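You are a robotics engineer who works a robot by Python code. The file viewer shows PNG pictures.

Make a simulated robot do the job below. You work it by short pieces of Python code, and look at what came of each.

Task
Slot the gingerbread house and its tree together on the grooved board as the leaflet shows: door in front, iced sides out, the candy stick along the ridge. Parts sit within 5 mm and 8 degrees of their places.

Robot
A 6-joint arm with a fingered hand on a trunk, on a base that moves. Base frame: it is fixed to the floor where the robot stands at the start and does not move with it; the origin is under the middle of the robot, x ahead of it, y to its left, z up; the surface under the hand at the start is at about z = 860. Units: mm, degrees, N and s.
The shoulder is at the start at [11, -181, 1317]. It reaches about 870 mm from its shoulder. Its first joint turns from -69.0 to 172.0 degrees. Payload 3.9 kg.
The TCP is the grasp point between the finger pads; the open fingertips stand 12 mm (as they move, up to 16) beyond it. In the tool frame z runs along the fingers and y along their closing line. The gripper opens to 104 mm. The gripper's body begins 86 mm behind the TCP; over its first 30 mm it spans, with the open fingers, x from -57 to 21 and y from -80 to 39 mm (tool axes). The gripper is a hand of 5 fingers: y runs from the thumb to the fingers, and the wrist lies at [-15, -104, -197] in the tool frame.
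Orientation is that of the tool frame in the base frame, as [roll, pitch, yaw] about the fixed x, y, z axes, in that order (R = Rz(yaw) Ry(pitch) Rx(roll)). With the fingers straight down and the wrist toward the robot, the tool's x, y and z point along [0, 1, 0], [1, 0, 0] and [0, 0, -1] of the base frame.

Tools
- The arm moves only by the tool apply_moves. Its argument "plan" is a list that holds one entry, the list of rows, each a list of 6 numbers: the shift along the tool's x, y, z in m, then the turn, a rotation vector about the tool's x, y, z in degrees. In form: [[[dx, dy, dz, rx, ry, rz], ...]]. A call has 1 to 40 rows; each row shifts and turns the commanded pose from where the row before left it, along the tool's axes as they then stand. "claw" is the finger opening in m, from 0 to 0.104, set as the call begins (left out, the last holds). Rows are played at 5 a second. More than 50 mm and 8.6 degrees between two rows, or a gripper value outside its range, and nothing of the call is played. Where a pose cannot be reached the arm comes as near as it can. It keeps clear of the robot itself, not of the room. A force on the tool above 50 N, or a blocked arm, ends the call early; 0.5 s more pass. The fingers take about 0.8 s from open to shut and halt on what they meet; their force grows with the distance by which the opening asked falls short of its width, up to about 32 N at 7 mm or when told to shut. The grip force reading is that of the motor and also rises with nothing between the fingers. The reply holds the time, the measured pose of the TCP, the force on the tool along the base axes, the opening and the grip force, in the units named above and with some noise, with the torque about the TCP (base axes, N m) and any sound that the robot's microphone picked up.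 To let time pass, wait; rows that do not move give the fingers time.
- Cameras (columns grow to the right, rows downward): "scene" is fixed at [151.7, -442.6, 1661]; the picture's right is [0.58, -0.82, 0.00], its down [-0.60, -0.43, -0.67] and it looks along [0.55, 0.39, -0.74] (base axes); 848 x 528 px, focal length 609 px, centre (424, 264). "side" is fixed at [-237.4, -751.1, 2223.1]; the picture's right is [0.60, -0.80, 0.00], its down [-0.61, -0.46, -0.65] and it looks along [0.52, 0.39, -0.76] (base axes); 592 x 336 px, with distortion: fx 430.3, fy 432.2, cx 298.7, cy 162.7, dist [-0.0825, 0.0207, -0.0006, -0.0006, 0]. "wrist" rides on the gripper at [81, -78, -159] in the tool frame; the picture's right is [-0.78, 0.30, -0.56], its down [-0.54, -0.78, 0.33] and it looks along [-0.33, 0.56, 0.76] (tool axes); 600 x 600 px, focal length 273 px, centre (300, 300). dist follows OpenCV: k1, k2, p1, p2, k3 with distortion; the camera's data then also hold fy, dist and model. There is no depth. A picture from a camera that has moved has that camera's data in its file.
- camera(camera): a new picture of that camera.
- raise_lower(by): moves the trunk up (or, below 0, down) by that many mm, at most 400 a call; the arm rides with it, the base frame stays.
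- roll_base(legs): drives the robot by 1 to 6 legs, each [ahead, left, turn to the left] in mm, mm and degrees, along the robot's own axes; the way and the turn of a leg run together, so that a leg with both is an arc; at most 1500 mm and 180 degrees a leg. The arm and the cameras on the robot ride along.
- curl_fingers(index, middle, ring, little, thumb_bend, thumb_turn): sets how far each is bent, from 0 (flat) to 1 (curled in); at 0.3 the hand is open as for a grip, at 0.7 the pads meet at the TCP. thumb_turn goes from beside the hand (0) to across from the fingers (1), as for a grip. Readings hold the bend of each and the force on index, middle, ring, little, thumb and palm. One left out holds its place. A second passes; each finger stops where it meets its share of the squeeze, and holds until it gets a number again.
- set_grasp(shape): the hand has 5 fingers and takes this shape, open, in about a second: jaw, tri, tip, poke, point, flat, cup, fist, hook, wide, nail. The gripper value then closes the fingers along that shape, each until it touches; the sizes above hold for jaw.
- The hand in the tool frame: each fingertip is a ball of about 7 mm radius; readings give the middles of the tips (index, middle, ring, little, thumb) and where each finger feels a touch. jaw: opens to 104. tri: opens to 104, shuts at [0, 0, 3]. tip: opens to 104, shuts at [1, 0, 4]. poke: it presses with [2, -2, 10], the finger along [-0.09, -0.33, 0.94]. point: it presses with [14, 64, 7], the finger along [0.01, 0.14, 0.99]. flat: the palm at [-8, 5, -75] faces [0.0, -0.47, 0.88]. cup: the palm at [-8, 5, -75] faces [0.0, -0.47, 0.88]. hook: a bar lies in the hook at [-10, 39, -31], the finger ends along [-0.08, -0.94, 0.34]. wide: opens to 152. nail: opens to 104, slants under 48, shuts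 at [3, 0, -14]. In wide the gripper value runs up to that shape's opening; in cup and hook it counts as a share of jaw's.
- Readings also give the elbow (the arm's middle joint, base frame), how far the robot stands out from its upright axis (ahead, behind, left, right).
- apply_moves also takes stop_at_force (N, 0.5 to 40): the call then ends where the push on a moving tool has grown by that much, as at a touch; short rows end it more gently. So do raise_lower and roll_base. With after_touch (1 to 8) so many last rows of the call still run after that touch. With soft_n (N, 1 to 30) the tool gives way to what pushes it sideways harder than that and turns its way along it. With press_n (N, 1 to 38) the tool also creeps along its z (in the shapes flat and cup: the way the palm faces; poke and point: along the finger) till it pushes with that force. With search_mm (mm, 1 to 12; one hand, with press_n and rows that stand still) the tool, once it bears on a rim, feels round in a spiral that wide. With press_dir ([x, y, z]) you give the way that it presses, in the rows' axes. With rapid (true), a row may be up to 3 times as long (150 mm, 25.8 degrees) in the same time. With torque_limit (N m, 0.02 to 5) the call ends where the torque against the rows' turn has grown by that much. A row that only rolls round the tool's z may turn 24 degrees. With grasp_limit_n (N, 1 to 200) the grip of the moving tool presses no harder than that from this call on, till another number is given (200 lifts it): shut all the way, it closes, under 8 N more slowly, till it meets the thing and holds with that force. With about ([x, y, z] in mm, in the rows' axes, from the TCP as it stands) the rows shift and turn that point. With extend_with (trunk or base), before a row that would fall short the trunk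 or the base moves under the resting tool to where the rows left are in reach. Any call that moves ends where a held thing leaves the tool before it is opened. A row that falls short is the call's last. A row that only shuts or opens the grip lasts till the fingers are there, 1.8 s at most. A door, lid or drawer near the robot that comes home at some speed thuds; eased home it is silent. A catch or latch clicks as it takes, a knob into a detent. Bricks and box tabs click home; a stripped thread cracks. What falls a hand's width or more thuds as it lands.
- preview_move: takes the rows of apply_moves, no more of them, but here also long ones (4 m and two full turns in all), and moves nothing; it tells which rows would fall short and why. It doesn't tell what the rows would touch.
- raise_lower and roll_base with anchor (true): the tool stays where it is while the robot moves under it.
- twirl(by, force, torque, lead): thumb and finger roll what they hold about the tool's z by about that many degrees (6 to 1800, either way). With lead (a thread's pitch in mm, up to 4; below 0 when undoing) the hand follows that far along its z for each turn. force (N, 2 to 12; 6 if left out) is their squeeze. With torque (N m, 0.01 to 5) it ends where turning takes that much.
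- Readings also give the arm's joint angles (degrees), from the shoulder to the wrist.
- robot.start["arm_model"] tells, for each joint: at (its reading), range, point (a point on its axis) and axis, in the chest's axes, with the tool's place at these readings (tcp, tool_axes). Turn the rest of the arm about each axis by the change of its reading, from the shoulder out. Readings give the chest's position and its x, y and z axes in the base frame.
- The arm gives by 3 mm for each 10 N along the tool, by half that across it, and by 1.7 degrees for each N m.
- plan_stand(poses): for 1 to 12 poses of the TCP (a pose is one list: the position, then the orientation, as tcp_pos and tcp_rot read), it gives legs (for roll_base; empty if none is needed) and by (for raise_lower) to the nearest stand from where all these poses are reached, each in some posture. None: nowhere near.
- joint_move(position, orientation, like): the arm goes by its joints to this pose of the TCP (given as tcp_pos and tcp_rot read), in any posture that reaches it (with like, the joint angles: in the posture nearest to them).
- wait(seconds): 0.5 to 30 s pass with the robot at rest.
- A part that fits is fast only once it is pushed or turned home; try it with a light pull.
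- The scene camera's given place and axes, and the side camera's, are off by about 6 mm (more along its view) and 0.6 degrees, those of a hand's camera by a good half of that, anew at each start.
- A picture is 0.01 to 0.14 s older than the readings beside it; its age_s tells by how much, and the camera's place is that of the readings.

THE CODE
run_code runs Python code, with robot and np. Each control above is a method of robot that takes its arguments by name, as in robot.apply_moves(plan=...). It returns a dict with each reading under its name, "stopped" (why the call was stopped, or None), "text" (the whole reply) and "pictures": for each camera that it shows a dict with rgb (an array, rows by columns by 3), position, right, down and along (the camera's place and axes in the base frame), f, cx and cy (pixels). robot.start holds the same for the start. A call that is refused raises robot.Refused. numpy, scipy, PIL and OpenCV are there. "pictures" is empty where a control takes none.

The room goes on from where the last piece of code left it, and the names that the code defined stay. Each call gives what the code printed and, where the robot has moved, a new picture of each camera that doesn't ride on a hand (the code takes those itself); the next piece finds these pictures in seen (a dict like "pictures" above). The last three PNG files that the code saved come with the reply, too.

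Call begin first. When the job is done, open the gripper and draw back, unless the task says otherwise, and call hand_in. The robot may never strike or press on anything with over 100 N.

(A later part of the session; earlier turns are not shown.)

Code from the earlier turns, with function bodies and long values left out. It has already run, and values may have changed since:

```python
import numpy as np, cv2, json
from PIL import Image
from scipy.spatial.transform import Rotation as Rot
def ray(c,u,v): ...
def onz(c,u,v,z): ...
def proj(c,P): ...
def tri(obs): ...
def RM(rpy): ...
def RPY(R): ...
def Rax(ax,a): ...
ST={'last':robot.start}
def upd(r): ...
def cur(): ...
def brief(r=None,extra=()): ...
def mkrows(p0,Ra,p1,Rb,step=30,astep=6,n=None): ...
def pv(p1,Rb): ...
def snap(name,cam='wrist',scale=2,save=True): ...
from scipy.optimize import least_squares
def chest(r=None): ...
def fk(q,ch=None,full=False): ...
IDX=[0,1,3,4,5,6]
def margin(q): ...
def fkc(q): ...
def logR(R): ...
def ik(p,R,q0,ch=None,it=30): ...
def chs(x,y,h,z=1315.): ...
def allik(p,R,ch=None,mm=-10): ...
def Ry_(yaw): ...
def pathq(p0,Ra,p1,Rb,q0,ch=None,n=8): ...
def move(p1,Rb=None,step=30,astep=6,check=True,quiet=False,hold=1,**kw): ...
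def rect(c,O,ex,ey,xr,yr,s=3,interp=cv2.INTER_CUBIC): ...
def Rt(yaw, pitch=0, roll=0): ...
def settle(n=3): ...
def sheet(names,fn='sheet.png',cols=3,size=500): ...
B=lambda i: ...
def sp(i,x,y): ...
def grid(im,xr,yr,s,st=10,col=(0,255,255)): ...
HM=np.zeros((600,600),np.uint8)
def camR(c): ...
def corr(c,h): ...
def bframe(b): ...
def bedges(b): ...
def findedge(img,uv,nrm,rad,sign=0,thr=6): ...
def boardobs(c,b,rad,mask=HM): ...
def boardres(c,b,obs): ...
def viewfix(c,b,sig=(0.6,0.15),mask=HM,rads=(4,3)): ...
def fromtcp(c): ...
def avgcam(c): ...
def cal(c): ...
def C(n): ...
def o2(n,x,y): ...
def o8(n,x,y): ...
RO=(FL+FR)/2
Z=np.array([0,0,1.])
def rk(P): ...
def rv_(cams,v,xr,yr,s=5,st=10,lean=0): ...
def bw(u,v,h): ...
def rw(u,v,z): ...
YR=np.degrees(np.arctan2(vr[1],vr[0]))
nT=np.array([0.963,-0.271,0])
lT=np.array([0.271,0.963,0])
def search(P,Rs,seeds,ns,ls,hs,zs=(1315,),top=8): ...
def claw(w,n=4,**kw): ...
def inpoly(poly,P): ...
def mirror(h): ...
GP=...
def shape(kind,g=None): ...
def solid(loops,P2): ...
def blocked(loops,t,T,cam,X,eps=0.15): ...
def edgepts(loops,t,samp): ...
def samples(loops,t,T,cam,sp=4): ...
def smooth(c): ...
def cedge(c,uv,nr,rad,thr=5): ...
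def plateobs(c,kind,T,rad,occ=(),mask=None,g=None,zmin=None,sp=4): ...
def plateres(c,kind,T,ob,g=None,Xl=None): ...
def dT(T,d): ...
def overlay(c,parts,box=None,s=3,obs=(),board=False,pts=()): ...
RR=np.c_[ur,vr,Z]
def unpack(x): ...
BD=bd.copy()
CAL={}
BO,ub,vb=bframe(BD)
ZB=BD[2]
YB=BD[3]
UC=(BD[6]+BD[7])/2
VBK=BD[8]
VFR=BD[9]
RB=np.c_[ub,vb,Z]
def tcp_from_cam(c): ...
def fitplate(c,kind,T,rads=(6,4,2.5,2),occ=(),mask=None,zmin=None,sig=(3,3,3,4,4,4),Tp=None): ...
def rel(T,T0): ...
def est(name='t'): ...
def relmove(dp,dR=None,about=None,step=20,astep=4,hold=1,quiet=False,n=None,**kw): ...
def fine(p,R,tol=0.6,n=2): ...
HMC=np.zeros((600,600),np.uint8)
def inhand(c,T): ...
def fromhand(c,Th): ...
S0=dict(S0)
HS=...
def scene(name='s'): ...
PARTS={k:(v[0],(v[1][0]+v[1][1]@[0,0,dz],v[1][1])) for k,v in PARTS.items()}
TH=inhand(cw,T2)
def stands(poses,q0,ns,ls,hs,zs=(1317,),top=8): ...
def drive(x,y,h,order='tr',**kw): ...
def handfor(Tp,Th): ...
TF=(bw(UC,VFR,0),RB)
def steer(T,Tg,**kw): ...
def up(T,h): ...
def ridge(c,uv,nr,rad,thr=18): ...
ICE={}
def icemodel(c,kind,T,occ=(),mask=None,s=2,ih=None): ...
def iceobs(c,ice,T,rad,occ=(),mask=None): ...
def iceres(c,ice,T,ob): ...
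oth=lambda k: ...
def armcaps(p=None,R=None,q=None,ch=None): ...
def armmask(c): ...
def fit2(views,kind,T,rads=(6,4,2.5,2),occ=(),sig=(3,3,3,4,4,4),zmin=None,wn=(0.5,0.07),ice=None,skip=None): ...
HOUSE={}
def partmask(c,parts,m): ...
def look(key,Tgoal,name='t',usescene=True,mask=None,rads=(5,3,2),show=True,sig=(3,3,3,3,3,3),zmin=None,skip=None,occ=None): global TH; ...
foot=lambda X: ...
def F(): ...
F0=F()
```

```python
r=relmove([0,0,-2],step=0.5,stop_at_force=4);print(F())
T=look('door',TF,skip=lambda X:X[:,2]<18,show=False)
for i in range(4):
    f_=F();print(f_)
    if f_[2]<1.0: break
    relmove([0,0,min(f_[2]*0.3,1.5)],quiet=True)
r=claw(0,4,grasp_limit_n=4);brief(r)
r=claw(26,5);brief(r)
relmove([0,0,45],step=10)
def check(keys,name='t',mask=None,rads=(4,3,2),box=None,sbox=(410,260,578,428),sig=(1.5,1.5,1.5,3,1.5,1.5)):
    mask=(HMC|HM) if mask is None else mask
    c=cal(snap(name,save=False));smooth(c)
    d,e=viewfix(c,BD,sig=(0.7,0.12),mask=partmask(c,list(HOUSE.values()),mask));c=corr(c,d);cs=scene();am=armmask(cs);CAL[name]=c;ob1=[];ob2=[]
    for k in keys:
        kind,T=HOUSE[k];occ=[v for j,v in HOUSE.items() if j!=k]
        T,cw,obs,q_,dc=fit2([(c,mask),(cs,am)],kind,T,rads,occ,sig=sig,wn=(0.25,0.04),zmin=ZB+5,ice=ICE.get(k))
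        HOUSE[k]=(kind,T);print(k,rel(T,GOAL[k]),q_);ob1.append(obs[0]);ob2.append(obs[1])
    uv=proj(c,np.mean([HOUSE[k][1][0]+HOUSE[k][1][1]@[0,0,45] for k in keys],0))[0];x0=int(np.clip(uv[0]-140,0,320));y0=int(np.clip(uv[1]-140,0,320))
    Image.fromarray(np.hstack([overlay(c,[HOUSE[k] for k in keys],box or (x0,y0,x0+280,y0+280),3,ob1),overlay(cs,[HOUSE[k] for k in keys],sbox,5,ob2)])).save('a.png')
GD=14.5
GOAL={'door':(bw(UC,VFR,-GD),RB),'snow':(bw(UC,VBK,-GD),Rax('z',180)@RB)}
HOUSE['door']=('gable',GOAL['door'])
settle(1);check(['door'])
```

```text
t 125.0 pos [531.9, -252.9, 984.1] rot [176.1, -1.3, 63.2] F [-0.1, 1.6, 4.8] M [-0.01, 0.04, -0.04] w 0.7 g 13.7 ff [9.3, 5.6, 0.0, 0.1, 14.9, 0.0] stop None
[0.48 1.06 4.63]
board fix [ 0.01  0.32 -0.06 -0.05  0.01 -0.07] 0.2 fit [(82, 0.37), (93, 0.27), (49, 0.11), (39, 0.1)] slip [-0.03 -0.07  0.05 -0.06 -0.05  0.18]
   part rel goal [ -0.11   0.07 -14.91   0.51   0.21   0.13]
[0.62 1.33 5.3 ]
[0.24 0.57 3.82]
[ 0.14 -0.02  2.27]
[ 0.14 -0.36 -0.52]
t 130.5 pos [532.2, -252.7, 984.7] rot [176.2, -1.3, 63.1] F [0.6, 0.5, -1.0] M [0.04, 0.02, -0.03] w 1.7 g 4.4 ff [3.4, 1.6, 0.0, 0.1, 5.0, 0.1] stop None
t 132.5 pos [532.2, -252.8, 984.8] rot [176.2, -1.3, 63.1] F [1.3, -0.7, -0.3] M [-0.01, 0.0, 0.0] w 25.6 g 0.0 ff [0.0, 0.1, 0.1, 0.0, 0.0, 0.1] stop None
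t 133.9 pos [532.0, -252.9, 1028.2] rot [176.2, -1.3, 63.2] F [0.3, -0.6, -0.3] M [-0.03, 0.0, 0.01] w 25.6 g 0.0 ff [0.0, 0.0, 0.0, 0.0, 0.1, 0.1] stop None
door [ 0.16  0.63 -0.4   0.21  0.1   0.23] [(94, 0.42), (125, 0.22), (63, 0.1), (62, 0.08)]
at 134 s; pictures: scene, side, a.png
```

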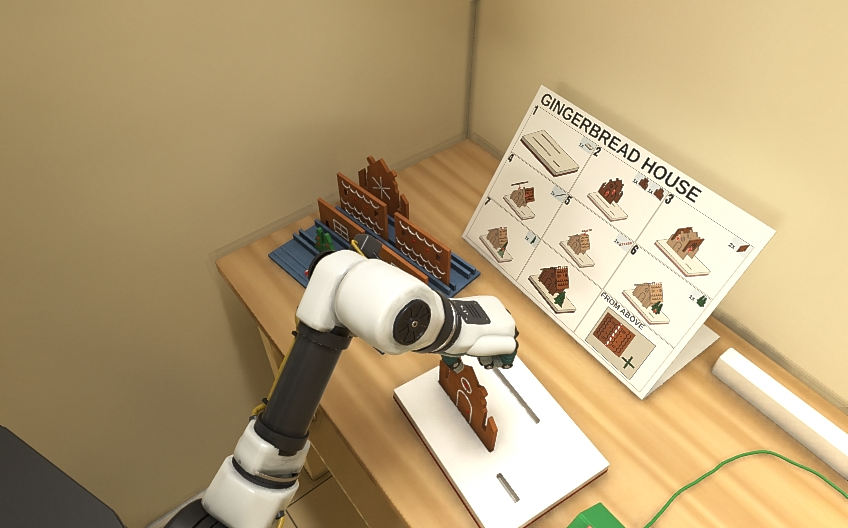

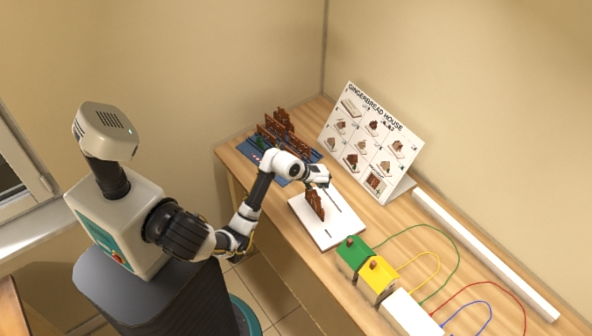

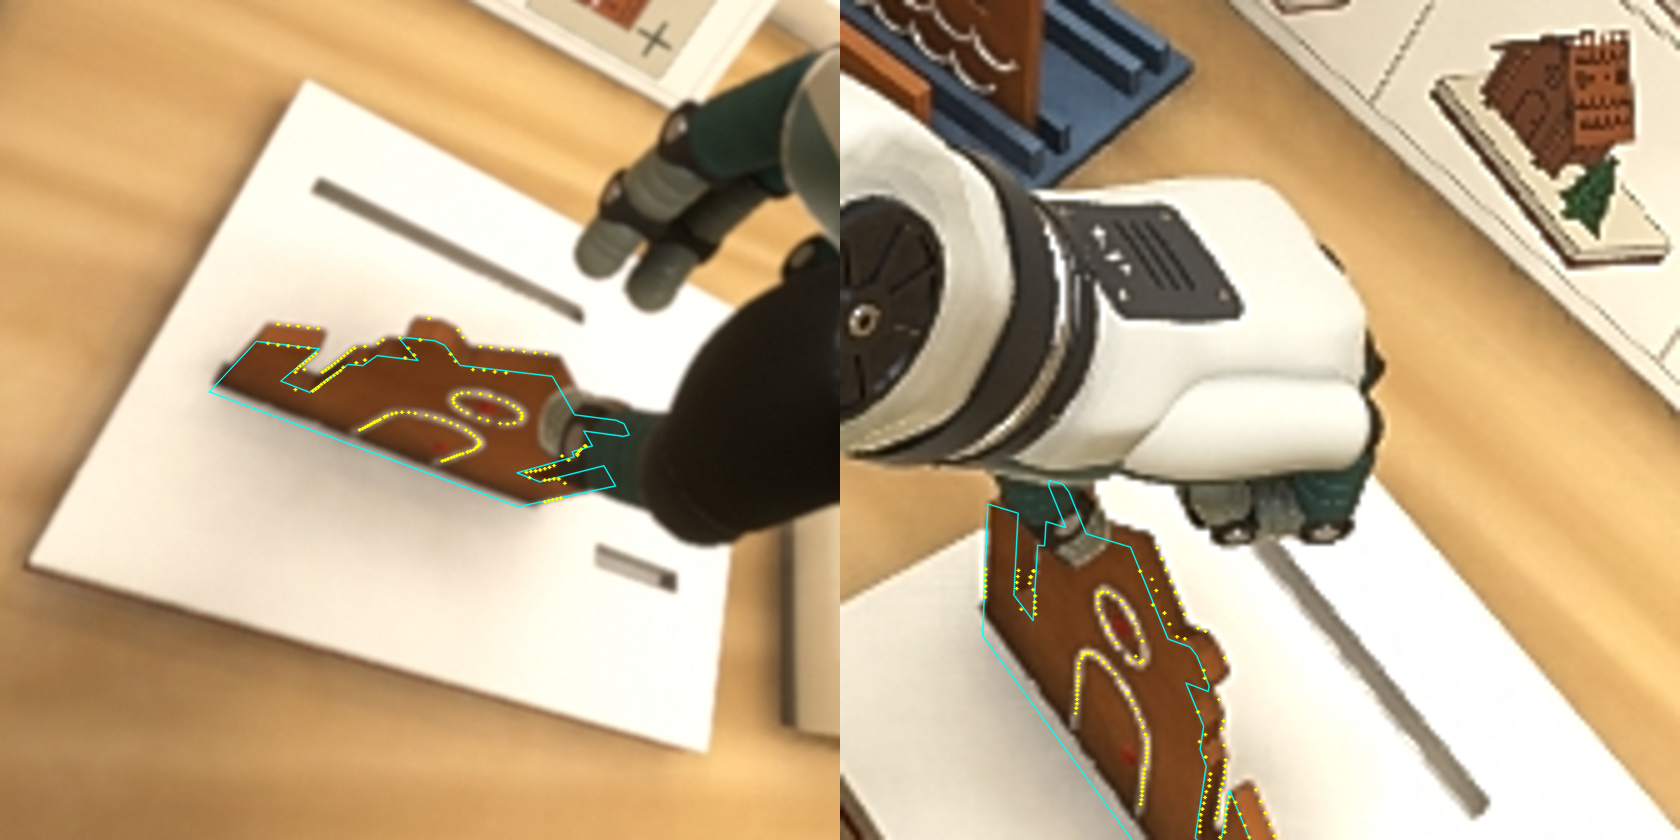

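```python
GD=15.0
GOAL={'door':(bw(UC,VFR,-GD),RB),'snow':(bw(UC,VBK,-GD),Rax('z',180)@RB)}
RACK={k:v for k,v in PARTS.items() if k!='door'}
ch1,e=tri([o2('w2',733,962),o2('w3',725,1135)]);print('chimney',ch1,e)
g1,e=tri([o2('w2',684,906),o2('w3',668,1062)]);print('green ridge',g1,e,(g1-BO)@RB)
g2,e=tri([o2('w2',604,993),o2('w3',571,1160)]);print('green eave front',g2,e,(g2-BO)@RB)
g3,e=tri([o2('w3',640,932),o2('w1',742,870)]);print('green eave back',g3,e,(g3-BO)@RB)
TL,e1=tri([o2('w1',673,48),o8('r1',422,122),o2('r0',903,453)]);TR,e2=tri([o2('w1',972,463),o2('w2',882,320),o2('w3',904,336),o2('w4',928,488)]);BL,e3=tri([o8('r2',1011,461),o8('r3',341,1311)]);print(TL,TR,BL,e1,e2,e3)
WC,e=tri([o8('r1',168,178),o2('r0',572,415),o8('r3',311,1100),o2('w4',115,157)]);print('corner',WC,e,WC@nT,WC@lT)
def sdbox(P,O,R,lo,hi):
    x=(P-O)@R;d=np.maximum(np.array(lo)-x,x-np.array(hi));return np.linalg.norm(np.maximum(d,0),axis=1)+np.minimum(d.max(1),0)
def sdplate(P,kind,T):
    x=(P-T[0])@T[1];p=x[:,[0,2]];dm=np.full(len(P),1e9);loops=shape(kind)
    for pl in loops:
        a=pl;b=np.roll(pl,-1,0);e=b-a;w=p[:,None,:]-a[None];s=np.clip((w*e).sum(-1)/(e*e).sum(-1),0,1);dm=np.minimum(dm,np.linalg.norm(w-s[...,None]*e,axis=-1).min(1))
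    dm=np.where(solid(loops,p),-dm,dm);d=np.c_[dm,np.abs(x[:,1])-3.5];return np.linalg.norm(np.maximum(d,0),axis=1)+np.minimum(d.max(1),0)
RT=np.c_[nT,lT,Z];lx=(TR-TL)/np.linalg.norm(TR-TL);ly=(TL-BL)-lx*((TL-BL)@lx);LH=np.linalg.norm(ly);ly/=LH;RLf=np.c_[lx,ly,np.cross(lx,ly)]
def envdist(P,skip=()):
    D={'table':sdbox(P,np.zeros(3),RT,(436,-3000,780),(1100,430,861)),'wallL':WC@lT-12-P@lT,'wallB':WC@nT-10-P@nT,'leaf':sdbox(P,BL,RLf,(0,0,-5),(425,LH,0)),
       'board':sdbox(P,BO,RB,(0,-190,-23),(250,0,0)),'rack':sdbox(P,RO,RR,(-149,0,860),(149,235,879)),'decor':sdbox(P,np.zeros(3),RT,(g2@nT-10,-1200,860),(g3@nT+10,g1@lT+5,ch1[2]+5)),
       'trees':sdbox(P,RO,RR,(-100,58,860),(95,68,950))}
    for k,v in list(HOUSE.items())+list(RACK.items()): D[k+('H' if k in HOUSE else 'R')]=sdplate(P,*v)
    return {k:v for k,v in D.items() if k not in skip}
def clear(p,R,q,ch=None,held=None,skip=(),first=0):
    caps=armcaps(p,R,q,ch)[first:];P=np.concatenate([[a+(b-a)*s for s in np.linspace(0,1,6)] for a,b,r in caps]);rr=np.repeat([r for _,_,r in caps],6);ids=np.repeat(np.arange(len(caps))+first,6)
    if held is not None:
        pl=shape(held[0])[0];pl=np.r_[pl,(pl+np.roll(pl,-1,0))/2,[[x,0] for x in np.arange(-50,51,10) if abs(x)<=pl[:,0].max()]];X=p+(held[1][0]+np.c_[pl[:,0],0*pl[:,0],pl[:,1]]@held[1][1].T)@R.T
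        P=np.r_[P,X];rr=np.r_[rr,np.full(len(X),3.5)];ids=np.r_[ids,np.full(len(X),99)]
    best=(1e9,None,None)
    for k,d in envdist(P,skip).items():
        d=d-rr;i=d.argmin()
        if d[i]<best[0]: best=(round(float(d[i]),1),k,int(ids[i]))
    return best
def sim(steps,q0=None,p0=None,R0_=None,base=None,held=None,skip=(),verbose=True,n=8,coll=True):
    "steps: ('m',p,R) or ('b',x,y,h,order)"
    q=np.array(ST['last']['joint angles'] if q0 is None else q0,float)
    p,R=cur() if p0 is None else (np.array(p0,float),R0_);b=np.array(ST['last']['robot x, y, heading'] if base is None else base,float);zc=ST['last']['chest position'][2];MM=999;CC_=(1e9,)
    for st in steps:
        mm=999;cc=(1e9,)
        if st[0]=='m':
            ch=chs(*b,zc);rv=Rot.from_matrix(R.T@st[2]).as_rotvec();p1=np.array(st[1],float)
            for s in np.linspace(0,1,n+1)[1:]:
                pp=p+(p1-p)*s;Rr=R@Rot.from_rotvec(rv*s).as_matrix();qn,e=ik(pp,Rr,q,ch)
                if e>1 or np.abs(qn-q).max()>45: mm=-999;break
                q=qn;mm=min(mm,margin(q))
                if coll: cc=min(cc,clear(pp,Rr,q,ch,held,skip))
            p,R=p1,st[2]
        else:
            b1=np.array(st[1:4],float);mid=np.r_[b1[:2],b[2]] if (len(st)<5 or st[4]=='tr') else np.r_[b[:2],b1[2]]
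            pl=Rax('z',-b[2])@(p-[b[0],b[1],0]);Rl=Rax('z',-b[2])@R
            for ba,bb in ((b,mid),(mid,b1)):
                for s in np.linspace(0,1,n+1)[1:]:
                    bc=ba+(bb-ba)*s;p=Rax('z',bc[2])@pl+[bc[0],bc[1],0];R=Rax('z',bc[2])@Rl
                    if coll: cc=min(cc,clear(p,R,q,chs(*bc,zc),held,skip))
            b=b1;mm=margin(q)
        if verbose: print(st[0],p.round(),'q',[int(a) for a in q[IDX]],'margin',round(mm),'clear',cc)
        MM=min(MM,mm);CC_=min(CC_,cc)
        if mm<-900: break
    return MM,CC_,q,p,R
Ts=PARTS['snow'][1];Gs=Ts[0]+Ts[1]@[0,2,115];THn=(np.array([0,-2,115.]),np.diag([-1.,1,-1]))
res=[]
for n_ in (100,130):
  for l_ in (-120,-160,-200,-240,-280):
    for h in (35,42,50,58,65):
        b=n_*nT+l_*lT;ch=chs(b[0],b[1],h,1317);q,e=ik(Gs,Rt(YR),[40,10,0,60,-20,-72,50],ch)
        if e>1: continue
        st=[('m',Gs+[0,0,125],Rt(YR+10)),('m',[720,-40,1105],Rt(YR+60)),('m',[680,-190,1090],Rt(YR+120)),('m',bw(UC,VBK+15,160),Rt(YB+179)),('m',bw(UC,VBK,100),Rt(YB+180))]
        mm,cc,q2,_,_=sim(st,q,Gs,Rt(YR),(b[0],b[1],h),verbose=False,n=5,coll=False)
        q3,e3=ik(bw(UC,VBK,100),Rt(YB+180),[-2,75,0,96,112,-96,-99],ch)
        res.append((round(min(mm,margin(q))),n_,l_,h,b[:2].round(),round(margin(q)),round(margin(q3)) if e3<1 else None,[int(a) for a in q2[IDX]]))
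res.sort(key=lambda r:-r[0])
for r_ in res[:14]: print(r_)
```

```text
chimney [ 426.85 -465.1  1016.04] [0.24, 0.24]
green ridge [ 447.51 -439.37 1006.47] [0.27, 0.27] [ 293.55 -128.35  123.52]
green eave front [ 401.13 -430.26  957.55] [0.24, 0.24] [ 302.84 -174.69   74.6 ]
green eave back [ 491.12 -460.03  952.4 ] [0.68, 0.68] [295.99 -80.16  69.44]
[ 980.9   -90.56 1125.72] [ 854.23 -489.87 1125.75] [844.51 -46.35 855.54] [0.31, 0.83, 1.0] [0.43, 0.75, 0.75, 0.25] [1.9, 1.9]
corner [1091.16  120.21  856.58] [2.76, 2.68, 12.46, 13.01] 1018.2083253164725 411.4626932175316
(13, 130, -120, 42, array([  93., -151.]), 21, 14, [-1, 72, 98, 108, -100, -103])
(-999, 100, -120, 50, array([  64., -143.]), 32, None, [13, 67, 106, 70, -72, 3])
(-999, 100, -120, 58, array([  64., -143.]), 37, None, [9, 69, 107, 53, -73, 34])
(-999, 100, -120, 65, array([  64., -143.]), 32, None, [20, 56, 98, 31, -90, 45])
(-999, 100, -160, 58, array([  53., -181.]), 29, None, [11, 68, 106, 58, -72, 22])
(-999, 100, -160, 65, array([  53., -181.]), 39, None, [19, 59, 99, 38, -85, 38])
(-999, 100, -200, 65, array([  42., -220.]), 13, None, [19, 60, 98, 44, -81, 29])
(-999, 130, -120, 50, array([  93., -151.]), 30, None, [7, 72, 113, 70, -67, 10])
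(-999, 130, -120, 58, array([  93., -151.]), 32, None, [4, 72, 114, 52, -72, 41])
(-999, 130, -120, 65, array([  93., -151.]), 28, None, [19, 55, 104, 30, -93, 48])
(-999, 130, -160, 50, array([  82., -189.]), 22, None, [-4, 94, 100, 120, -56, -47])
(-999, 130, -160, 58, array([  82., -189.]), 36, None, [6, 71, 112, 58, -70, 29])
(-999, 130, -160, 65, array([  82., -189.]), 33, None, [17, 58, 104, 37, -88, 42])
(-999, 130, -200, 65, array([  71., -228.]), 32, None, [16, 60, 104, 43, -83, 34])
at 134 s; pictures: none, as the robot has not moved
```

```python
p,R=cur()
st=[('m',[540,-260,1075],Rt(-15,5)),('b',90,-150,42,'rt'),('m',Gs+[0,0,70],Rt(YR)),('m',Gs,Rt(YR))]
mm,cc,q2,p2,R2=sim(st,skip=('snowR',))
flip=[('m',Gs+[0,0,60],Rt(YR)),('m',Gs+[0,0,125],Rt(YR+5)),('m',[730,-30,1105],Rt(YR+60)),('m',[685,-180,1090],Rt(YR+120)),('m',bw(UC,VBK+15,160),Rt(YB+178)),('m',bw(UC,VBK,125),Rt(YB+180)),('m',bw(UC,VBK,100),Rt(YB+180))]
_=sim(flip,q2,p2,R2,(90,-150,42),held=('gable',THn),skip=('snowR','board','rack','table'))
```

```text
m [ 540. -260. 1075.] q [27, 3, 112, -9, -99, 13] margin 15 clear (18.4, 'doorH', 0)
b [ 662.   -9. 1075.] q [27, 3, 112, -9, -99, 13] margin 15 clear (69.6, 'doorH', 0)
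m [ 800.  103. 1052.] q [62, -1, 38, -29, -77, 52] margin 18 clear (-11.6, 'wallL', 9)
m [800. 103. 982.] q [60, -1, 29, -31, -67, 58] margin 21 clear (-11.6, 'wallL', 9)
m [ 800.  103. 1042.] q [61, -1, 37, -29, -76, 53] margin 21 clear (-11.6, 'wallL', 9)
m [ 800.  103. 1107.] q [64, -1, 44, -26, -82, 43] margin 21 clear (-10.7, 'wallL', 9)
m [ 730.  -30. 1105.] q [37, 25, 100, 31, -99, -1] margin 15 clear (21.7, 'roofRR', 99)
m [ 685. -180. 1090.] q [23, 63, 95, 98, -96, -54] margin 17 clear (16.1, 'roofRR', 99)
m [ 619. -287. 1043.] q [1, 80, 97, 117, -102, -101] margin 12 clear (67.7, 'roofRR', 99)
m [ 605. -281. 1008.] q [-1, 76, 99, 112, -100, -102] margin 13 clear (43.4, 'doorH', 5)
m [ 605. -281.  983.] q [0, 71, 98, 107, -101, -103] margin 13 clear (32.7, 'doorH', 5)
at 134 s; pictures: none, as the robot has not moved
```

```python
cS=corr(S0,HS)
obs=[o8('r1',200,2),o8('r1',172,150),o2('r0',918,2),o2('r0',600,383),o8('r3',500,802),o8('r3',325,1078),o2('w4',135,2),o2('w4',117,140),o8('r5',523,3),o8('r5',418,340),o8('r7',797,990),o8('r7',570,1137),(cS,477,1),(cS,469,125)]
A=[];b=[]
for c,u,v in obs:
    p,d=ray(c,u,v);n=np.array([-d[1],d[0]]);n/=np.linalg.norm(n);A.append(n);b.append(n@p[:2])
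xy=np.linalg.lstsq(np.array(A),np.array(b),rcond=None)[0];print(xy,np.array(A)@xy-b,xy@nT[:2],xy@lT[:2])
for nm,ob in dict(FLs=(cS,215,262),FL7=o8('r7',57,1015),e0=o2('r0',0,462),e1=o2('r0',560,420),e2=o8('r3',0,1243),e3=o8('r3',300,1108),f0=o2('w1',0,600),f1=o2('w1',600,1110),f2=o2('w2',0,885),f3=o2('w2',780,1198)).items():
    P=onz(*ob,861);print(nm,P,P@nT,P@lT)
Image.fromarray(cS['rgb'][100:528,130:520]).resize((1170,1284),Image.LANCZOS).save('a.png')
```

```text
[1137.21  133.95] [-0.96 -0.    0.53  1.8  -4.65  0.07 -2.03 -0.23 -0.35  5.92 -2.   -2.25  1.32  2.81] 1058.8352596102607 437.17978363094255
FLs [532.06 276.03 861.  ] 437.56926060929044 410.007278794857
FL7 [535.88 276.34 861.  ] 441.1668502208935 411.3366449834084
e0 [648.58 246.86 861.  ] 557.6848044555522 413.49471435377063
e1 [1060.84  122.71  861.  ] 988.339967017462 405.6537912599539
e2 [749.24 219.5  861.  ] 662.0340805484025 414.41922238719985
e3 [1047.44  130.07  861.  ] 973.4383150580835 409.1094762990673
f0 [458.55  25.48 861.  ] 434.6758768834142 148.8054645308164
f1 [ 323.69 -452.23  861.  ] 434.2647156415218 -347.7740605655064
f2 [ 405.6  -151.59  861.  ] 431.6752434575238 -36.06186660764848
f3 [ 275.75 -678.52  861.  ] 449.42247569801276 -578.6837879109157
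at 134 s; pictures: a.png
```

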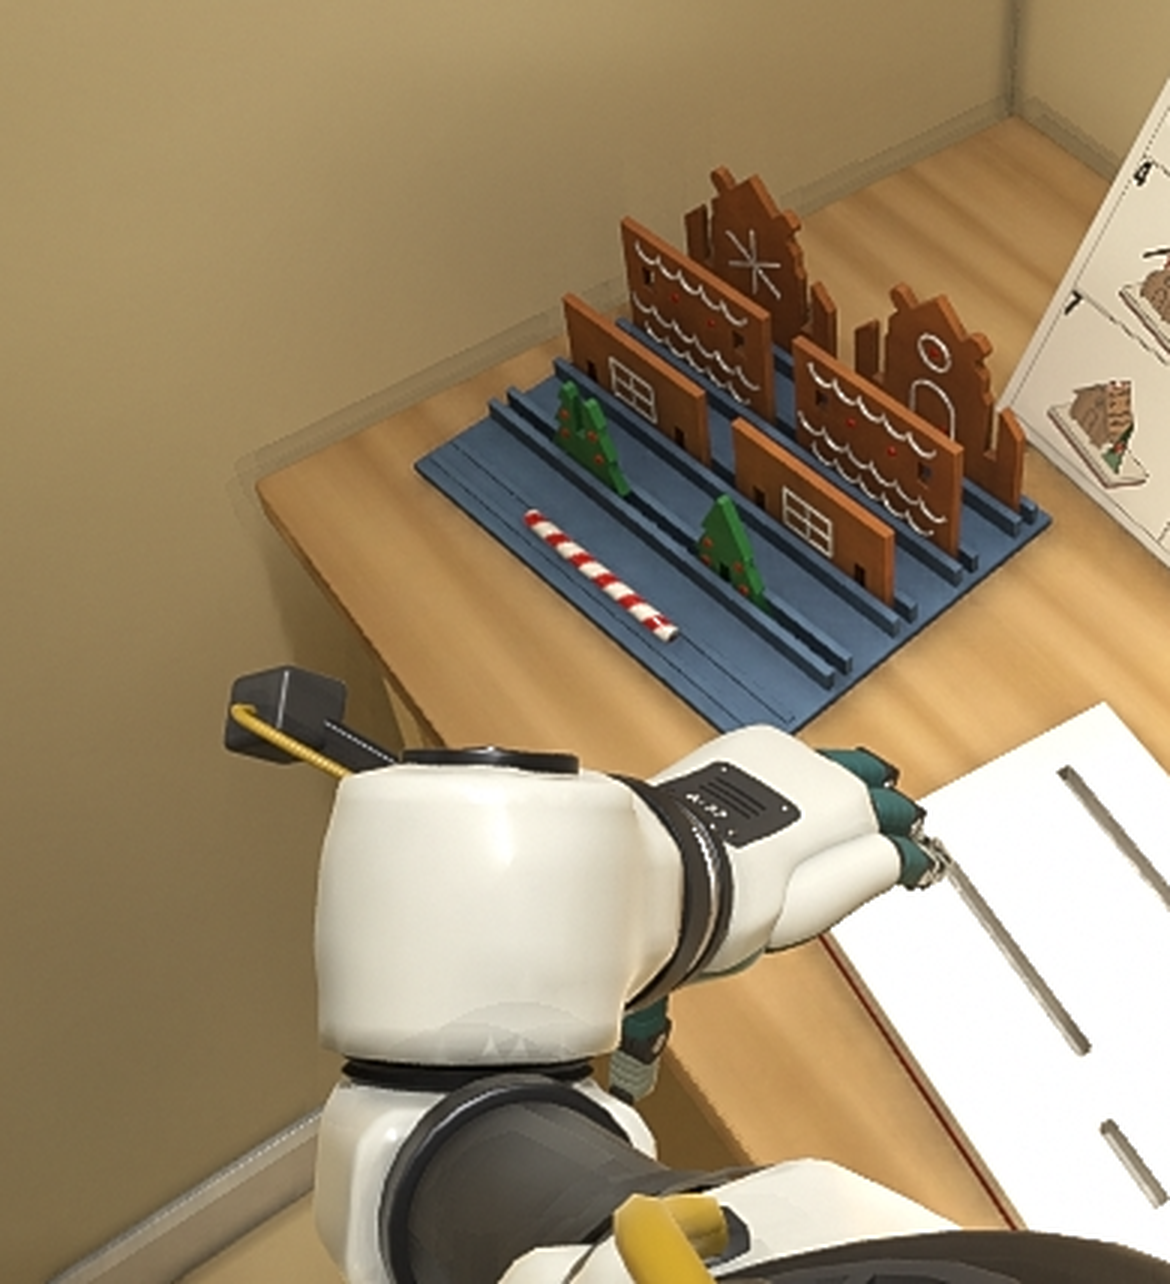

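```python
WC=442*lT+1050*nT
def planflip(phi):
    return [('m',Gs+[0,0,60],Rt(YR,0,phi)),('m',Gs+[-5,-10,125],Rt(YR+5,0,phi)),('m',[735,-30,1110],Rt(YR+60,0,phi)),('m',[690,-185,1100],Rt(YR+120,0,phi)),('m',bw(UC,VBK+15,160),Rt(YB+178,0,phi)),('m',bw(UC,VBK,125),Rt(YB+180,0,phi)),('m',bw(UC,VBK,100),Rt(YB+180,0,phi))]
res=[]
for phi in (8,):
 for n_ in (110,130):
  for l_ in (-40,-80,-120,-160):
    for h in (26,32,38,44,50):
        b=n_*nT+l_*lT;ch=chs(b[0],b[1],h,1317);q,e=ik(Gs,Rt(YR,0,phi),[40,10,0,60,-20,-72,50],ch)
        if e>1: continue
        mm,cc,q2,_,_=sim(planflip(phi),q,Gs,Rt(YR,0,phi),(b[0],b[1],h),verbose=False,n=4,coll=False)
        res.append((round(min(mm,margin(q))),phi,n_,l_,h,b[:2].round(),[int(a) for a in q[IDX]],[int(a) for a in q2[IDX]]))
res.sort(key=lambda r:-r[0])
for r_ in res[:10]: print(r_)
```

```text
(7, 8, 110, -80, 44, array([  84., -107.]), [45, 5, 56, -19, -73, 52], [-8, 78, 93, 111, -101, -106])
(7, 8, 110, -160, 50, array([  63., -184.]), [58, 7, 32, -23, -63, 61], [-1, 73, 91, 107, -105, -98])
(3, 8, 130, -40, 38, array([114., -74.]), [41, 0, 65, -21, -76, 48], [-3, 73, 97, 106, -108, -104])
(3, 8, 130, -120, 44, array([  93., -151.]), [50, 1, 47, -24, -70, 56], [1, 68, 97, 104, -109, -96])
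(-3, 8, 110, -120, 44, array([  73., -145.]), [54, 3, 41, -23, -66, 56], [6, 64, 91, 100, -115, -98])
(-5, 8, 110, -40, 38, array([ 95., -68.]), [44, 1, 61, -20, -74, 48], [3, 67, 92, 100, -115, -105])
(-7, 8, 130, -80, 38, array([ 104., -112.]), [48, -2, 53, -24, -71, 52], [8, 60, 96, 97, -119, -97])
(-8, 8, 130, -160, 44, array([  82., -189.]), [62, 0, 25, -28, -60, 63], [12, 56, 94, 95, -120, -91])
(-13, 8, 110, -80, 38, array([  84., -107.]), [51, 0, 47, -23, -68, 52], [13, 57, 90, 92, -124, -101])
(-16, 8, 130, -120, 38, array([  93., -151.]), [56, -4, 36, -28, -64, 58], [17, 50, 93, 89, -127, -94])
at 134 s; pictures: none, as the robot has not moved
```

```python
def simz(steps,q,p,R,base,z,**kw):
    z0=ST['last']['chest position'][2];ST['last']['chest position'][2]=z
    try: return sim(steps,q,p,R,base,**kw)
    finally: ST['last']['chest position'][2]=z0
res=[];phi=5
for z in (1317,1347):
 for n_ in (110,130):
  for l_ in (-80,-120,-160):
    for h in (38,41,44,47,50):
        b=n_*nT+l_*lT;ch=chs(b[0],b[1],h,z);q,e=ik(Gs,Rt(YR,0,phi),[40,10,0,60,-20,-72,50],ch)
        if e>1: continue
        mm,cc,q2,_,_=simz(planflip(phi),q,Gs,Rt(YR,0,phi),(b[0],b[1],h),z,verbose=False,n=4,coll=False)
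        res.append((round(min(mm,margin(q))),z,n_,l_,h,b[:2].round(),[int(a) for a in q[IDX]],[int(a) for a in q2[IDX]]))
res.sort(key=lambda r:-r[0])
for r_ in res[:14]: print(r_)
```

```text
(16, 1347, 110, -80, 44, array([  84., -107.]), [46, 5, 49, -22, -69, 54], [-9, 76, 92, 108, -98, -109])
(15, 1347, 110, -120, 47, array([  73., -145.]), [52, 5, 37, -24, -64, 58], [-7, 73, 91, 107, -99, -106])
(14, 1317, 110, -160, 50, array([  63., -184.]), [61, 6, 25, -25, -62, 61], [-6, 78, 92, 112, -97, -102])
(11, 1317, 130, -80, 41, array([ 104., -112.]), [47, 0, 54, -25, -74, 52], [-5, 76, 98, 110, -101, -104])
(11, 1347, 110, -160, 50, array([  63., -184.]), [64, 6, 13, -28, -54, 66], [-3, 71, 90, 105, -100, -103])
(10, 1317, 130, -120, 44, array([  93., -151.]), [53, 1, 43, -26, -70, 56], [-2, 73, 98, 108, -102, -100])
(10, 1347, 130, -80, 41, array([ 104., -112.]), [46, 0, 50, -25, -70, 54], [-4, 69, 96, 103, -104, -104])
(10, 1347, 130, -120, 44, array([  93., -151.]), [52, 1, 38, -27, -65, 59], [-1, 67, 95, 102, -105, -101])
(9, 1317, 130, -160, 47, array([  82., -189.]), [61, 2, 27, -28, -64, 62], [0, 70, 97, 106, -104, -96])
(9, 1347, 130, -160, 47, array([  82., -189.]), [62, 2, 17, -30, -57, 66], [1, 64, 94, 100, -106, -98])
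(3, 1347, 110, -80, 41, array([  84., -107.]), [49, 1, 44, -24, -67, 54], [2, 65, 91, 98, -110, -106])
(3, 1347, 110, -120, 44, array([  73., -145.]), [56, 2, 30, -26, -61, 60], [3, 63, 90, 98, -110, -103])
(2, 1317, 110, -80, 41, array([  84., -107.]), [50, 1, 48, -23, -71, 52], [1, 70, 93, 104, -109, -104])
(2, 1317, 110, -120, 44, array([  73., -145.]), [56, 2, 36, -25, -66, 57], [3, 68, 92, 103, -109, -101])
at 134 s; pictures: none, as the robot has not moved
```

```python
move([540,-260,1070],Rt(-15,5))
r=upd(robot.raise_lower(by=28));brief(r,['chest position','trunk travel left (down, up)'])
mm,cc,*_=sim([('b',84,-107,44,'rt')])
if cc[0]>30: drive(84,-107,44,'rt')
mm,cc,q2,p2,R2=sim([('m',Gs+[0,0,50],Rt(YR,0,5)),('m',Gs,Rt(YR,0,5))],skip=('snowR',))
THn=(Rt(0,0,5).T@Rt(0)@np.array([0,-2,115.]),Rt(0,0,5).T@Rt(0)@np.diag([-1.,1,-1]))
_=sim(planflip(5),q2,p2,R2,held=('gable',THn),skip=('snowR','board','rack','table'))
```

```text
t 135.3 pos [540.3, -258.4, 1070.3] rot [175.1, 0.1, 75.5] F [0.3, -0.4, -0.4] M [-0.01, 0.02, 0.01] w 25.6 g 0.0 ff [0.0, 0.0, 0.0, 0.0, 0.1, 0.0] stop None ('joint angles', [27.7, 1.7, 0.0, 112.3, -11.3, -99.3, 12.9])
t 136.4 pos [540.4, -259.6, 1098.8] rot [175.1, 0.0, 75.4] F [-0.5, -1.0, 0.2] M [0.0, -0.03, 0.01] w 25.6 g 0.1 ff [0.0, 0.0, 0.0, 0.0, 0.0, 0.1] stop None ('chest position', [-28.1, -28.2, 1345.1]) ('trunk travel left (down, up)', [-448.0, 9.0])
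b [ 651.   54. 1099.] q [27, 1, 112, -11, -99, 13] margin 16 clear (92.7, 'doorH', 0)
t 140.3 pos [651.5, 48.1, 1099.0] rot [175.1, 0.0, 114.5] F [0.2, 0.1, 0.5] M [0.02, 0.0, 0.02] w 25.6 g 0.1 ff [0.0, 0.0, 0.1, 0.0, 0.0, 0.1] stop None ('robot x, y, heading', [85.3, -108.1, 44.1]) ('joint angles', [27.7, 1.8, 0.0, 112.2, -11.2, -99.4, 13.0]) ('elbow', [355.2, -116.4, 1067.9])
m [ 800.  103. 1032.] q [48, 5, 56, -21, -77, 50] margin 18 clear (33.3, 'wallL', 9)
m [800. 103. 982.] q [46, 4, 50, -22, -70, 54] margin 28 clear (30.1, 'roofLR', 0)
m [ 800.  103. 1042.] q [49, 5, 57, -21, -78, 50] margin 28 clear (33.3, 'wallL', 9)
m [ 795.   93. 1107.] q [51, 6, 66, -16, -87, 41] margin 27 clear (35.6, 'wallL', 9)
m [ 735.  -30. 1110.] q [27, 42, 102, 50, -88, 5] margin 21 clear (24.7, 'roofLR', 99)
m [ 690. -185. 1100.] q [15, 72, 87, 108, -93, -61] margin 21 clear (23.0, 'roofRR', 99)
m [ 619. -287. 1043.] q [-10, 88, 90, 123, -94, -105] margin -999 clear (72.9, 'doorH', 99)
at 140 s; pictures: scene, side
```

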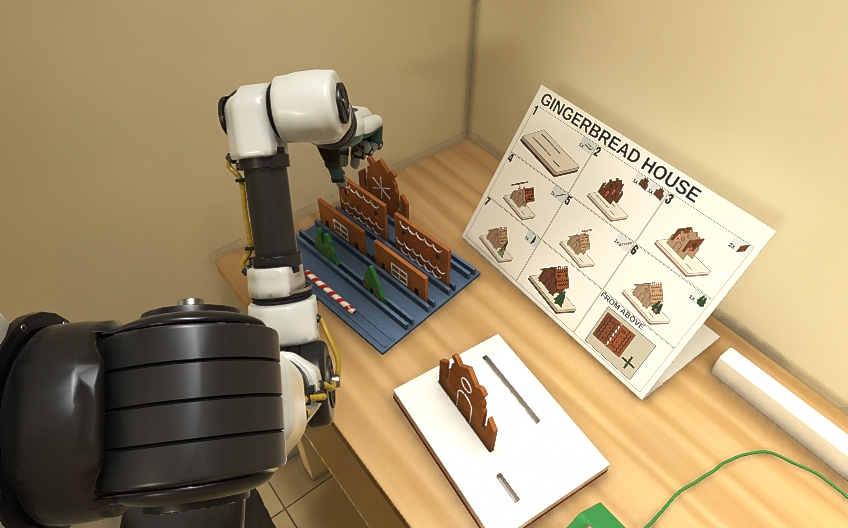

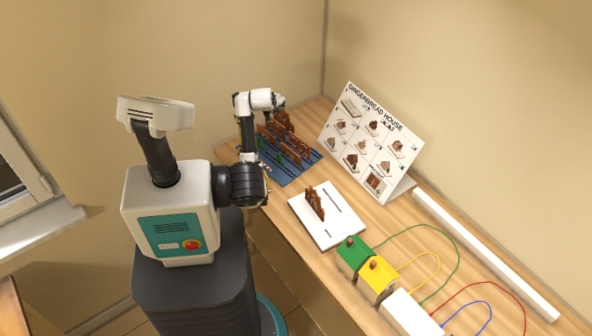

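```python
def smin(q):
    pp,RR_,P,A=fkc(q);return np.linalg.svd(np.r_[np.cross(A,pp-P).T,200*A.T])[1][-1]
for h in (41,42,42.5,43,44):
    ch=chs(85.3,-108.1,h,1345);o=[]
    for P in (bw(UC,VBK+15,145),bw(UC,VBK,125),bw(UC,VBK,100)):
      for dy in (0,-4):
        q,e=ik(P,Rt(YB+180+dy,-3,5),[-2,72,0,96,106,-99,-99],ch);o.append((round(margin(q)),int(q[1]),round(smin(q))) if e<1 else None)
    print(h,o)
```

```text
41 [(6, 73, 35), (10, 75, 32), (10, 73, 34), (15, 75, 31), (9, 67, 41), (12, 70, 38)]
42 [(11, 77, 28), (16, 80, 24), (16, 78, 27), (21, 81, 23), (13, 71, 36), (17, 74, 33)]
42.5 [(14, 80, 24), (19, 84, 19), (19, 81, 23), (24, 84, 18), (15, 73, 33), (19, 76, 30)]
43 [(18, 84, 19), (24, 89, 12), (23, 84, 18), (30, 90, 10), (18, 76, 30), (22, 79, 26)]
44 [None, None, None, None, (24, 81, 22), (29, 85, 17)]
at 140 s; pictures: none, as the robot has not moved
```

```python
drive(85.3,-108.1,42)
claw(30,grasp_limit_n=14)
move(Gs+[0,0,75],Rt(YR,0,5),step=20,stop_at_force=8)
fine(Gs+[0,0,42],Rt(YR,0,5))
pe,Re,c=est('p4');print(pe-Gs)
Image.fromarray(overlay(c,RACK.values(),(100,200,400,500),4)).save('a.png')
```

```text
t 141.2 pos [657.0, 29.3, 1099.6] rot [175.0, 0.0, 112.5] F [-0.2, -0.4, 0.0] M [-0.03, -0.01, 0.02] w 25.6 g 0.1 ff [0.0, 0.1, 0.0, 0.0, 0.0, 0.1] stop None ('robot x, y, heading', [85.8, -113.2, 41.9]) ('joint angles', [27.7, 1.8, 0.0, 112.2, -11.1, -99.3, 13.0]) ('elbow', [355.0, -127.6, 1065.8])
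t 149.5 pos [798.7, 102.3, 1057.0] rot [-179.7, -5.0, 81.2] F [-0.4, -0.4, -0.1] M [-0.01, -0.04, -0.01] w 29.9 g 0.2 ff [0.0, 0.0, 0.1, 0.0, 0.0, 0.1] stop None ('joint angles', [52.7, 1.9, 0.0, 54.5, -23.4, -79.2, 49.6])
 fine err [  1.28   1.51 -33.65] [-0.04 -0.32  0.09]
 fine err [-0.59 -1.75  2.38] [-0.02  0.34 -0.04]
[ 1.5  -0.56 42.6 ]
at 152 s; pictures: scene, side, a.png
```

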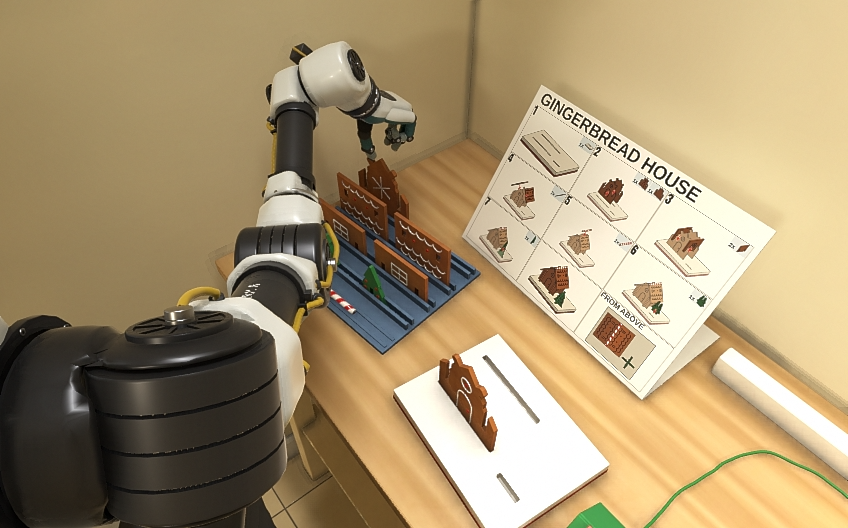

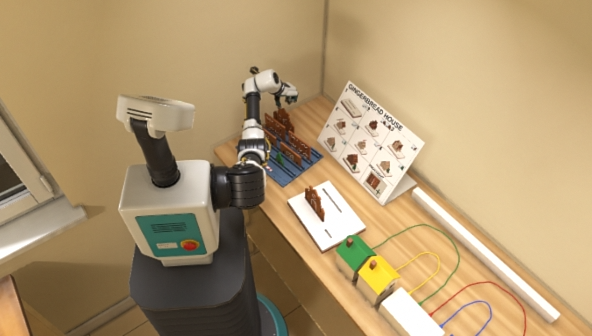

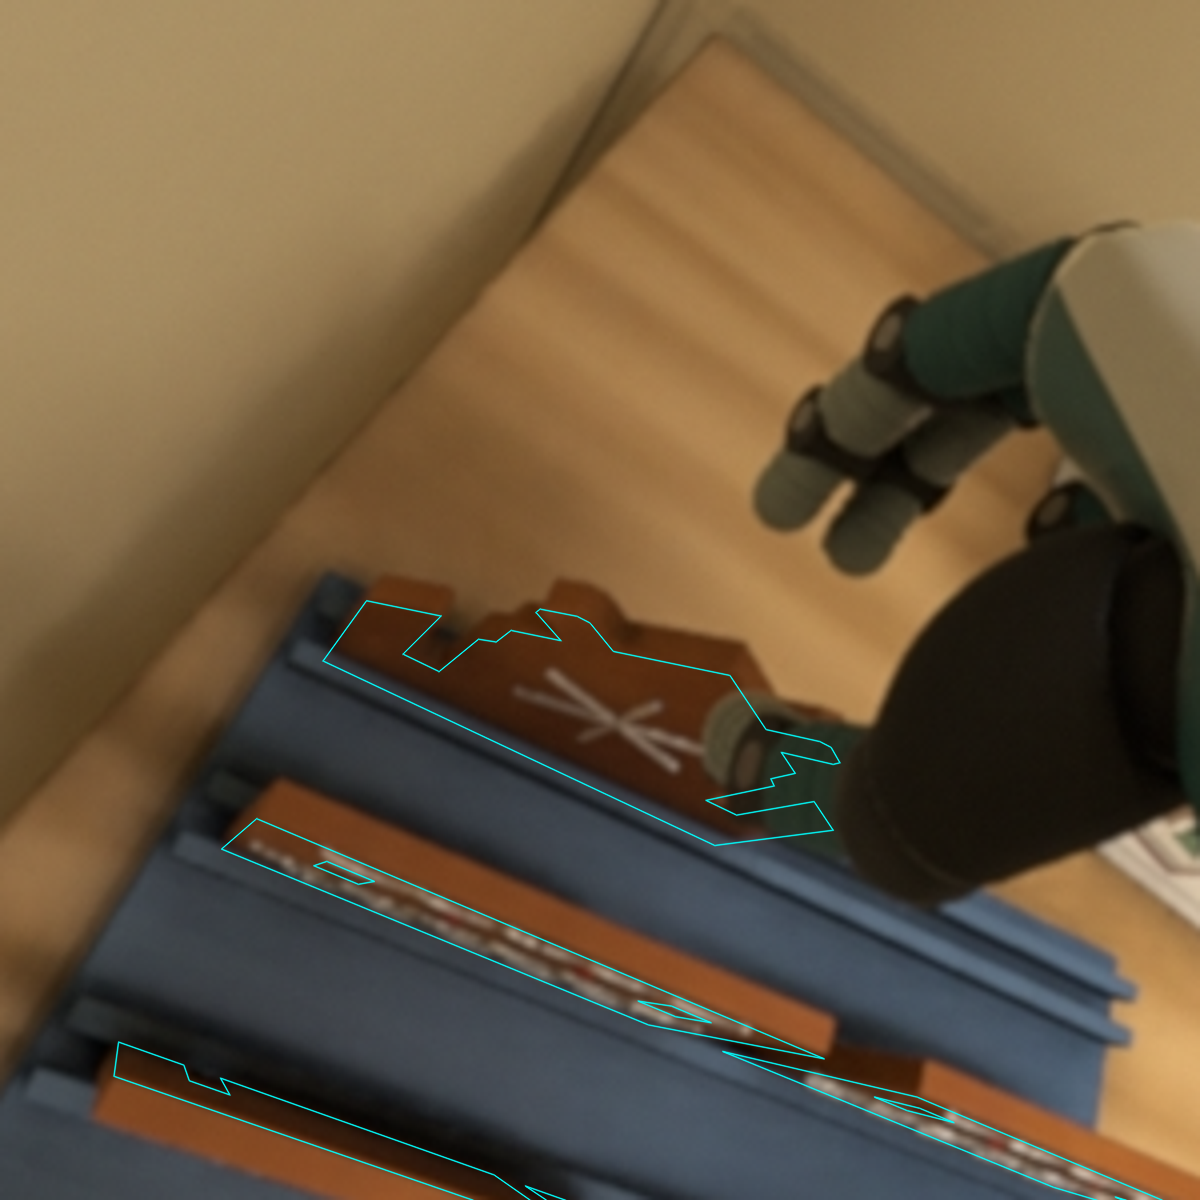

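```python
for roll in (5,2):
 for h in (41,41.9,42.5,43.2):
    ch=chs(85.8,-113.2,h,1345);o=[]
    for P in (bw(UC,VBK+15,140),bw(UC,VBK,122),bw(UC,VBK,100)):
        q,e=ik(P,Rt(YB+176,4,roll),[-2,72,0,96,106,-99,-99],ch);o.append((round(margin(q)),int(q[1]),round(smin(q))) if e<1 else None)
    print(roll,h,o)
def rackfix(c,mask,parts=None,rads=(4,2.5),sig=(1.0,0.12)):
    parts=RACK if parts is None else parts;smooth(c);d=np.zeros(6)
    for rad in rads:
        cc=corr(c,d);ob={k:plateobs(cc,*v,rad,[w for j,w in parts.items() if j!=k],mask,zmin=893) for k,v in parts.items()}
        io={k:iceobs(cc,ICE[k],v[1],rad,[w for j,w in parts.items() if j!=k],mask) for k,v in parts.items() if k in ICE}
        Xl={k:edgepts(shape(v[0]),7,ob[k][0]) for k,v in parts.items()}
        def f(d):
            cc=corr(c,d);return np.concatenate([plateres(cc,*v,ob[k],Xl=Xl[k])/0.8 for k,v in parts.items()]+[iceres(cc,ICE[k],parts[k][1],io[k])/0.8 for k in io]+[d[:3]/sig[0],d[3:]/sig[1]])
        s_=least_squares(f,d,loss='cauchy',f_scale=1);d=s_.x
    return corr(c,d),d
c2,d=rackfix(c,HM|HMC);print(d,tcp_from_cam(c2)[0]-Gs)
```

```text
5 41 [(-1, 67, 45), (3, 67, 44), (2, 63, 48)]
5 41.9 [(2, 69, 41), (6, 70, 40), (5, 66, 45)]
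5 42.5 [(4, 72, 38), (9, 72, 38), (7, 68, 42)]
5 43.2 [(7, 74, 35), (11, 75, 34), (10, 70, 40)]
2 41 [(4, 70, 40), (9, 70, 40), (7, 66, 44)]
2 41.9 [(8, 73, 36), (12, 74, 35), (10, 69, 41)]
2 42.5 [(10, 76, 33), (15, 76, 32), (13, 71, 38)]
2 43.2 [(13, 79, 28), (18, 80, 27), (15, 74, 35)]
[-0.57 -0.03 -0.22 -0.05  0.04 -0.05] [ 1.19 -0.18 42.55]
at 152 s; pictures: none, as the robot has not moved
```

```python
def pick(key,G,Rg,pre=42,limit=14,mask=None):
    global TH
    settle(1);c,d=rackfix(cal(snap('t',save=False)),HM|HMC);pe,Re=tcp_from_cam(c);print('hover err',G+[0,0,pre]-pe,np.degrees(logR(Rg@Re.T)))
    relmove(G+[0,0,pre]-pe,Rg@Re.T,quiet=True)
    r=relmove([0,0,-pre],step=10,stop_at_force=4)
    if r['stopped']: return False
    settle(1);c,d=rackfix(cal(snap('t',save=False)),HM|HMC);pe,Re=tcp_from_cam(c);print('grip err',G-pe,np.degrees(logR(Rg@Re.T)))
    if np.linalg.norm(G-pe)>1.5: relmove(G-pe,quiet=True);settle(1);c,d=rackfix(cal(snap('t',save=False)),HM|HMC)
    TH=inhand(c,RACK[key][1])
    r=claw(0,8,grasp_limit_n=limit);brief(r,['fingertips','touch']);print('F',r.get('mean force'))
    return True
def lookfree(key,name='t',rads=(7,5,3,2),usescene=True,mask=None):
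    global TH
    kind=PARTS[key][0];mask=HMC if mask is None else mask
    c=cal(snap(name,save=False));T0=fromhand(c,TH);cs=scene();CAL[name]=c
    T,cw,obs,q_,dc=fit2([(c,mask)]+([(cs,armmask(cs))] if usescene else []),kind,T0,rads,(),ice=ICE.get(key),wn=(0.6,0.08))
    THn=inhand(cw,T);print('fit',q_,'slip',rel(THn,TH),'cam',dc);TH=THn
    uv=proj(cw,T[0]+T[1]@[0,0,45])[0];x0=int(np.clip(uv[0]-140,0,320));y0=int(np.clip(uv[1]-140,0,320))
    a=overlay(cw,[(kind,T)],(x0,y0,x0+280,y0+280),3,obs[:1])
    uv=proj(cs,T[0]+T[1]@[0,0,45])[0];x0=int(np.clip(uv[0]-84,0,680));y0=int(np.clip(uv[1]-84,0,360))
    b=overlay(cs,[(kind,T)],(x0,y0,x0+168,y0+168),5,obs[1:]);Image.fromarray(np.hstack([a,b])).save('a.png')
    return T
if pick('snow',Gs,Rt(YR-3,3,3)):
    r=relmove([0,0,25],step=5,stop_at_force=6)
    if not r['stopped']:
        del RACK['snow'];relmove([0,0,45],step=10);settle(2);T=lookfree('snow');print(ST['last']['mean force'])
```

```text
hover err [-1.19  0.18 -0.78] [-2.19 -2.87 -3.05]
t 156.2 pos [798.0, 102.0, 979.3] rot [176.8, -3.4, 78.5] F [-1.1, 0.0, -1.0] M [0.02, 0.0, -0.03] w 29.9 g 0.2 ff [0.0, 0.0, 0.0, 0.1, 0.0, 0.0] stop None
grip err [1.01 1.62 1.04] [-0.67  0.28 -0.11]
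t 160.4 pos [800.4, 103.2, 981.8] rot [176.7, -3.4, 78.6] F [-0.2, 0.2, 0.5] M [-0.02, -0.01, -0.01] w 0.8 g 13.7 ff [5.7, 8.3, 0.0, 0.1, 13.8, 0.1] stop None ('fingertips', [[8.7, 8.1, 3.8], [-9.0, 8.9, 4.0], [-25.6, -6.1, -64.1], [-35.9, -7.1, -69.1], [0.5, -9.2, 3.1]]) ('touch', [[9.0, 3.0, 3.0], [-9.6, 3.3, 4.0], None, None, [-0.5, -4.2, 4.1]])
F [-0.01, 0.12, 0.27]
t 161.8 pos [800.8, 104.1, 1007.8] rot [176.7, -3.4, 78.6] F [0.3, -0.9, -0.4] M [0.04, 0.05, -0.02] w 0.5 g 14.1 ff [6.7, 7.5, 0.0, 0.0, 14.2, 0.1] stop None
t 163.2 pos [798.9, 103.1, 1052.4] rot [176.7, -3.4, 78.6] F [0.4, 0.6, -0.1] M [-0.02, 0.0, 0.02] w 0.5 g 14.4 ff [6.7, 7.5, 0.0, 0.0, 14.2, 0.0] stop None
fit [(131, 0.23), (206, 0.19), (26, 0.18), (36, 0.21)] slip [-0.36  1.45 -0.61 -0.07  0.41 -2.91] cam [-0.09 -0.08  0.51  0.08  0.03  0.73]
[-0.15, 0.07, -0.47]
at 164 s; pictures: scene, side, a.png
```

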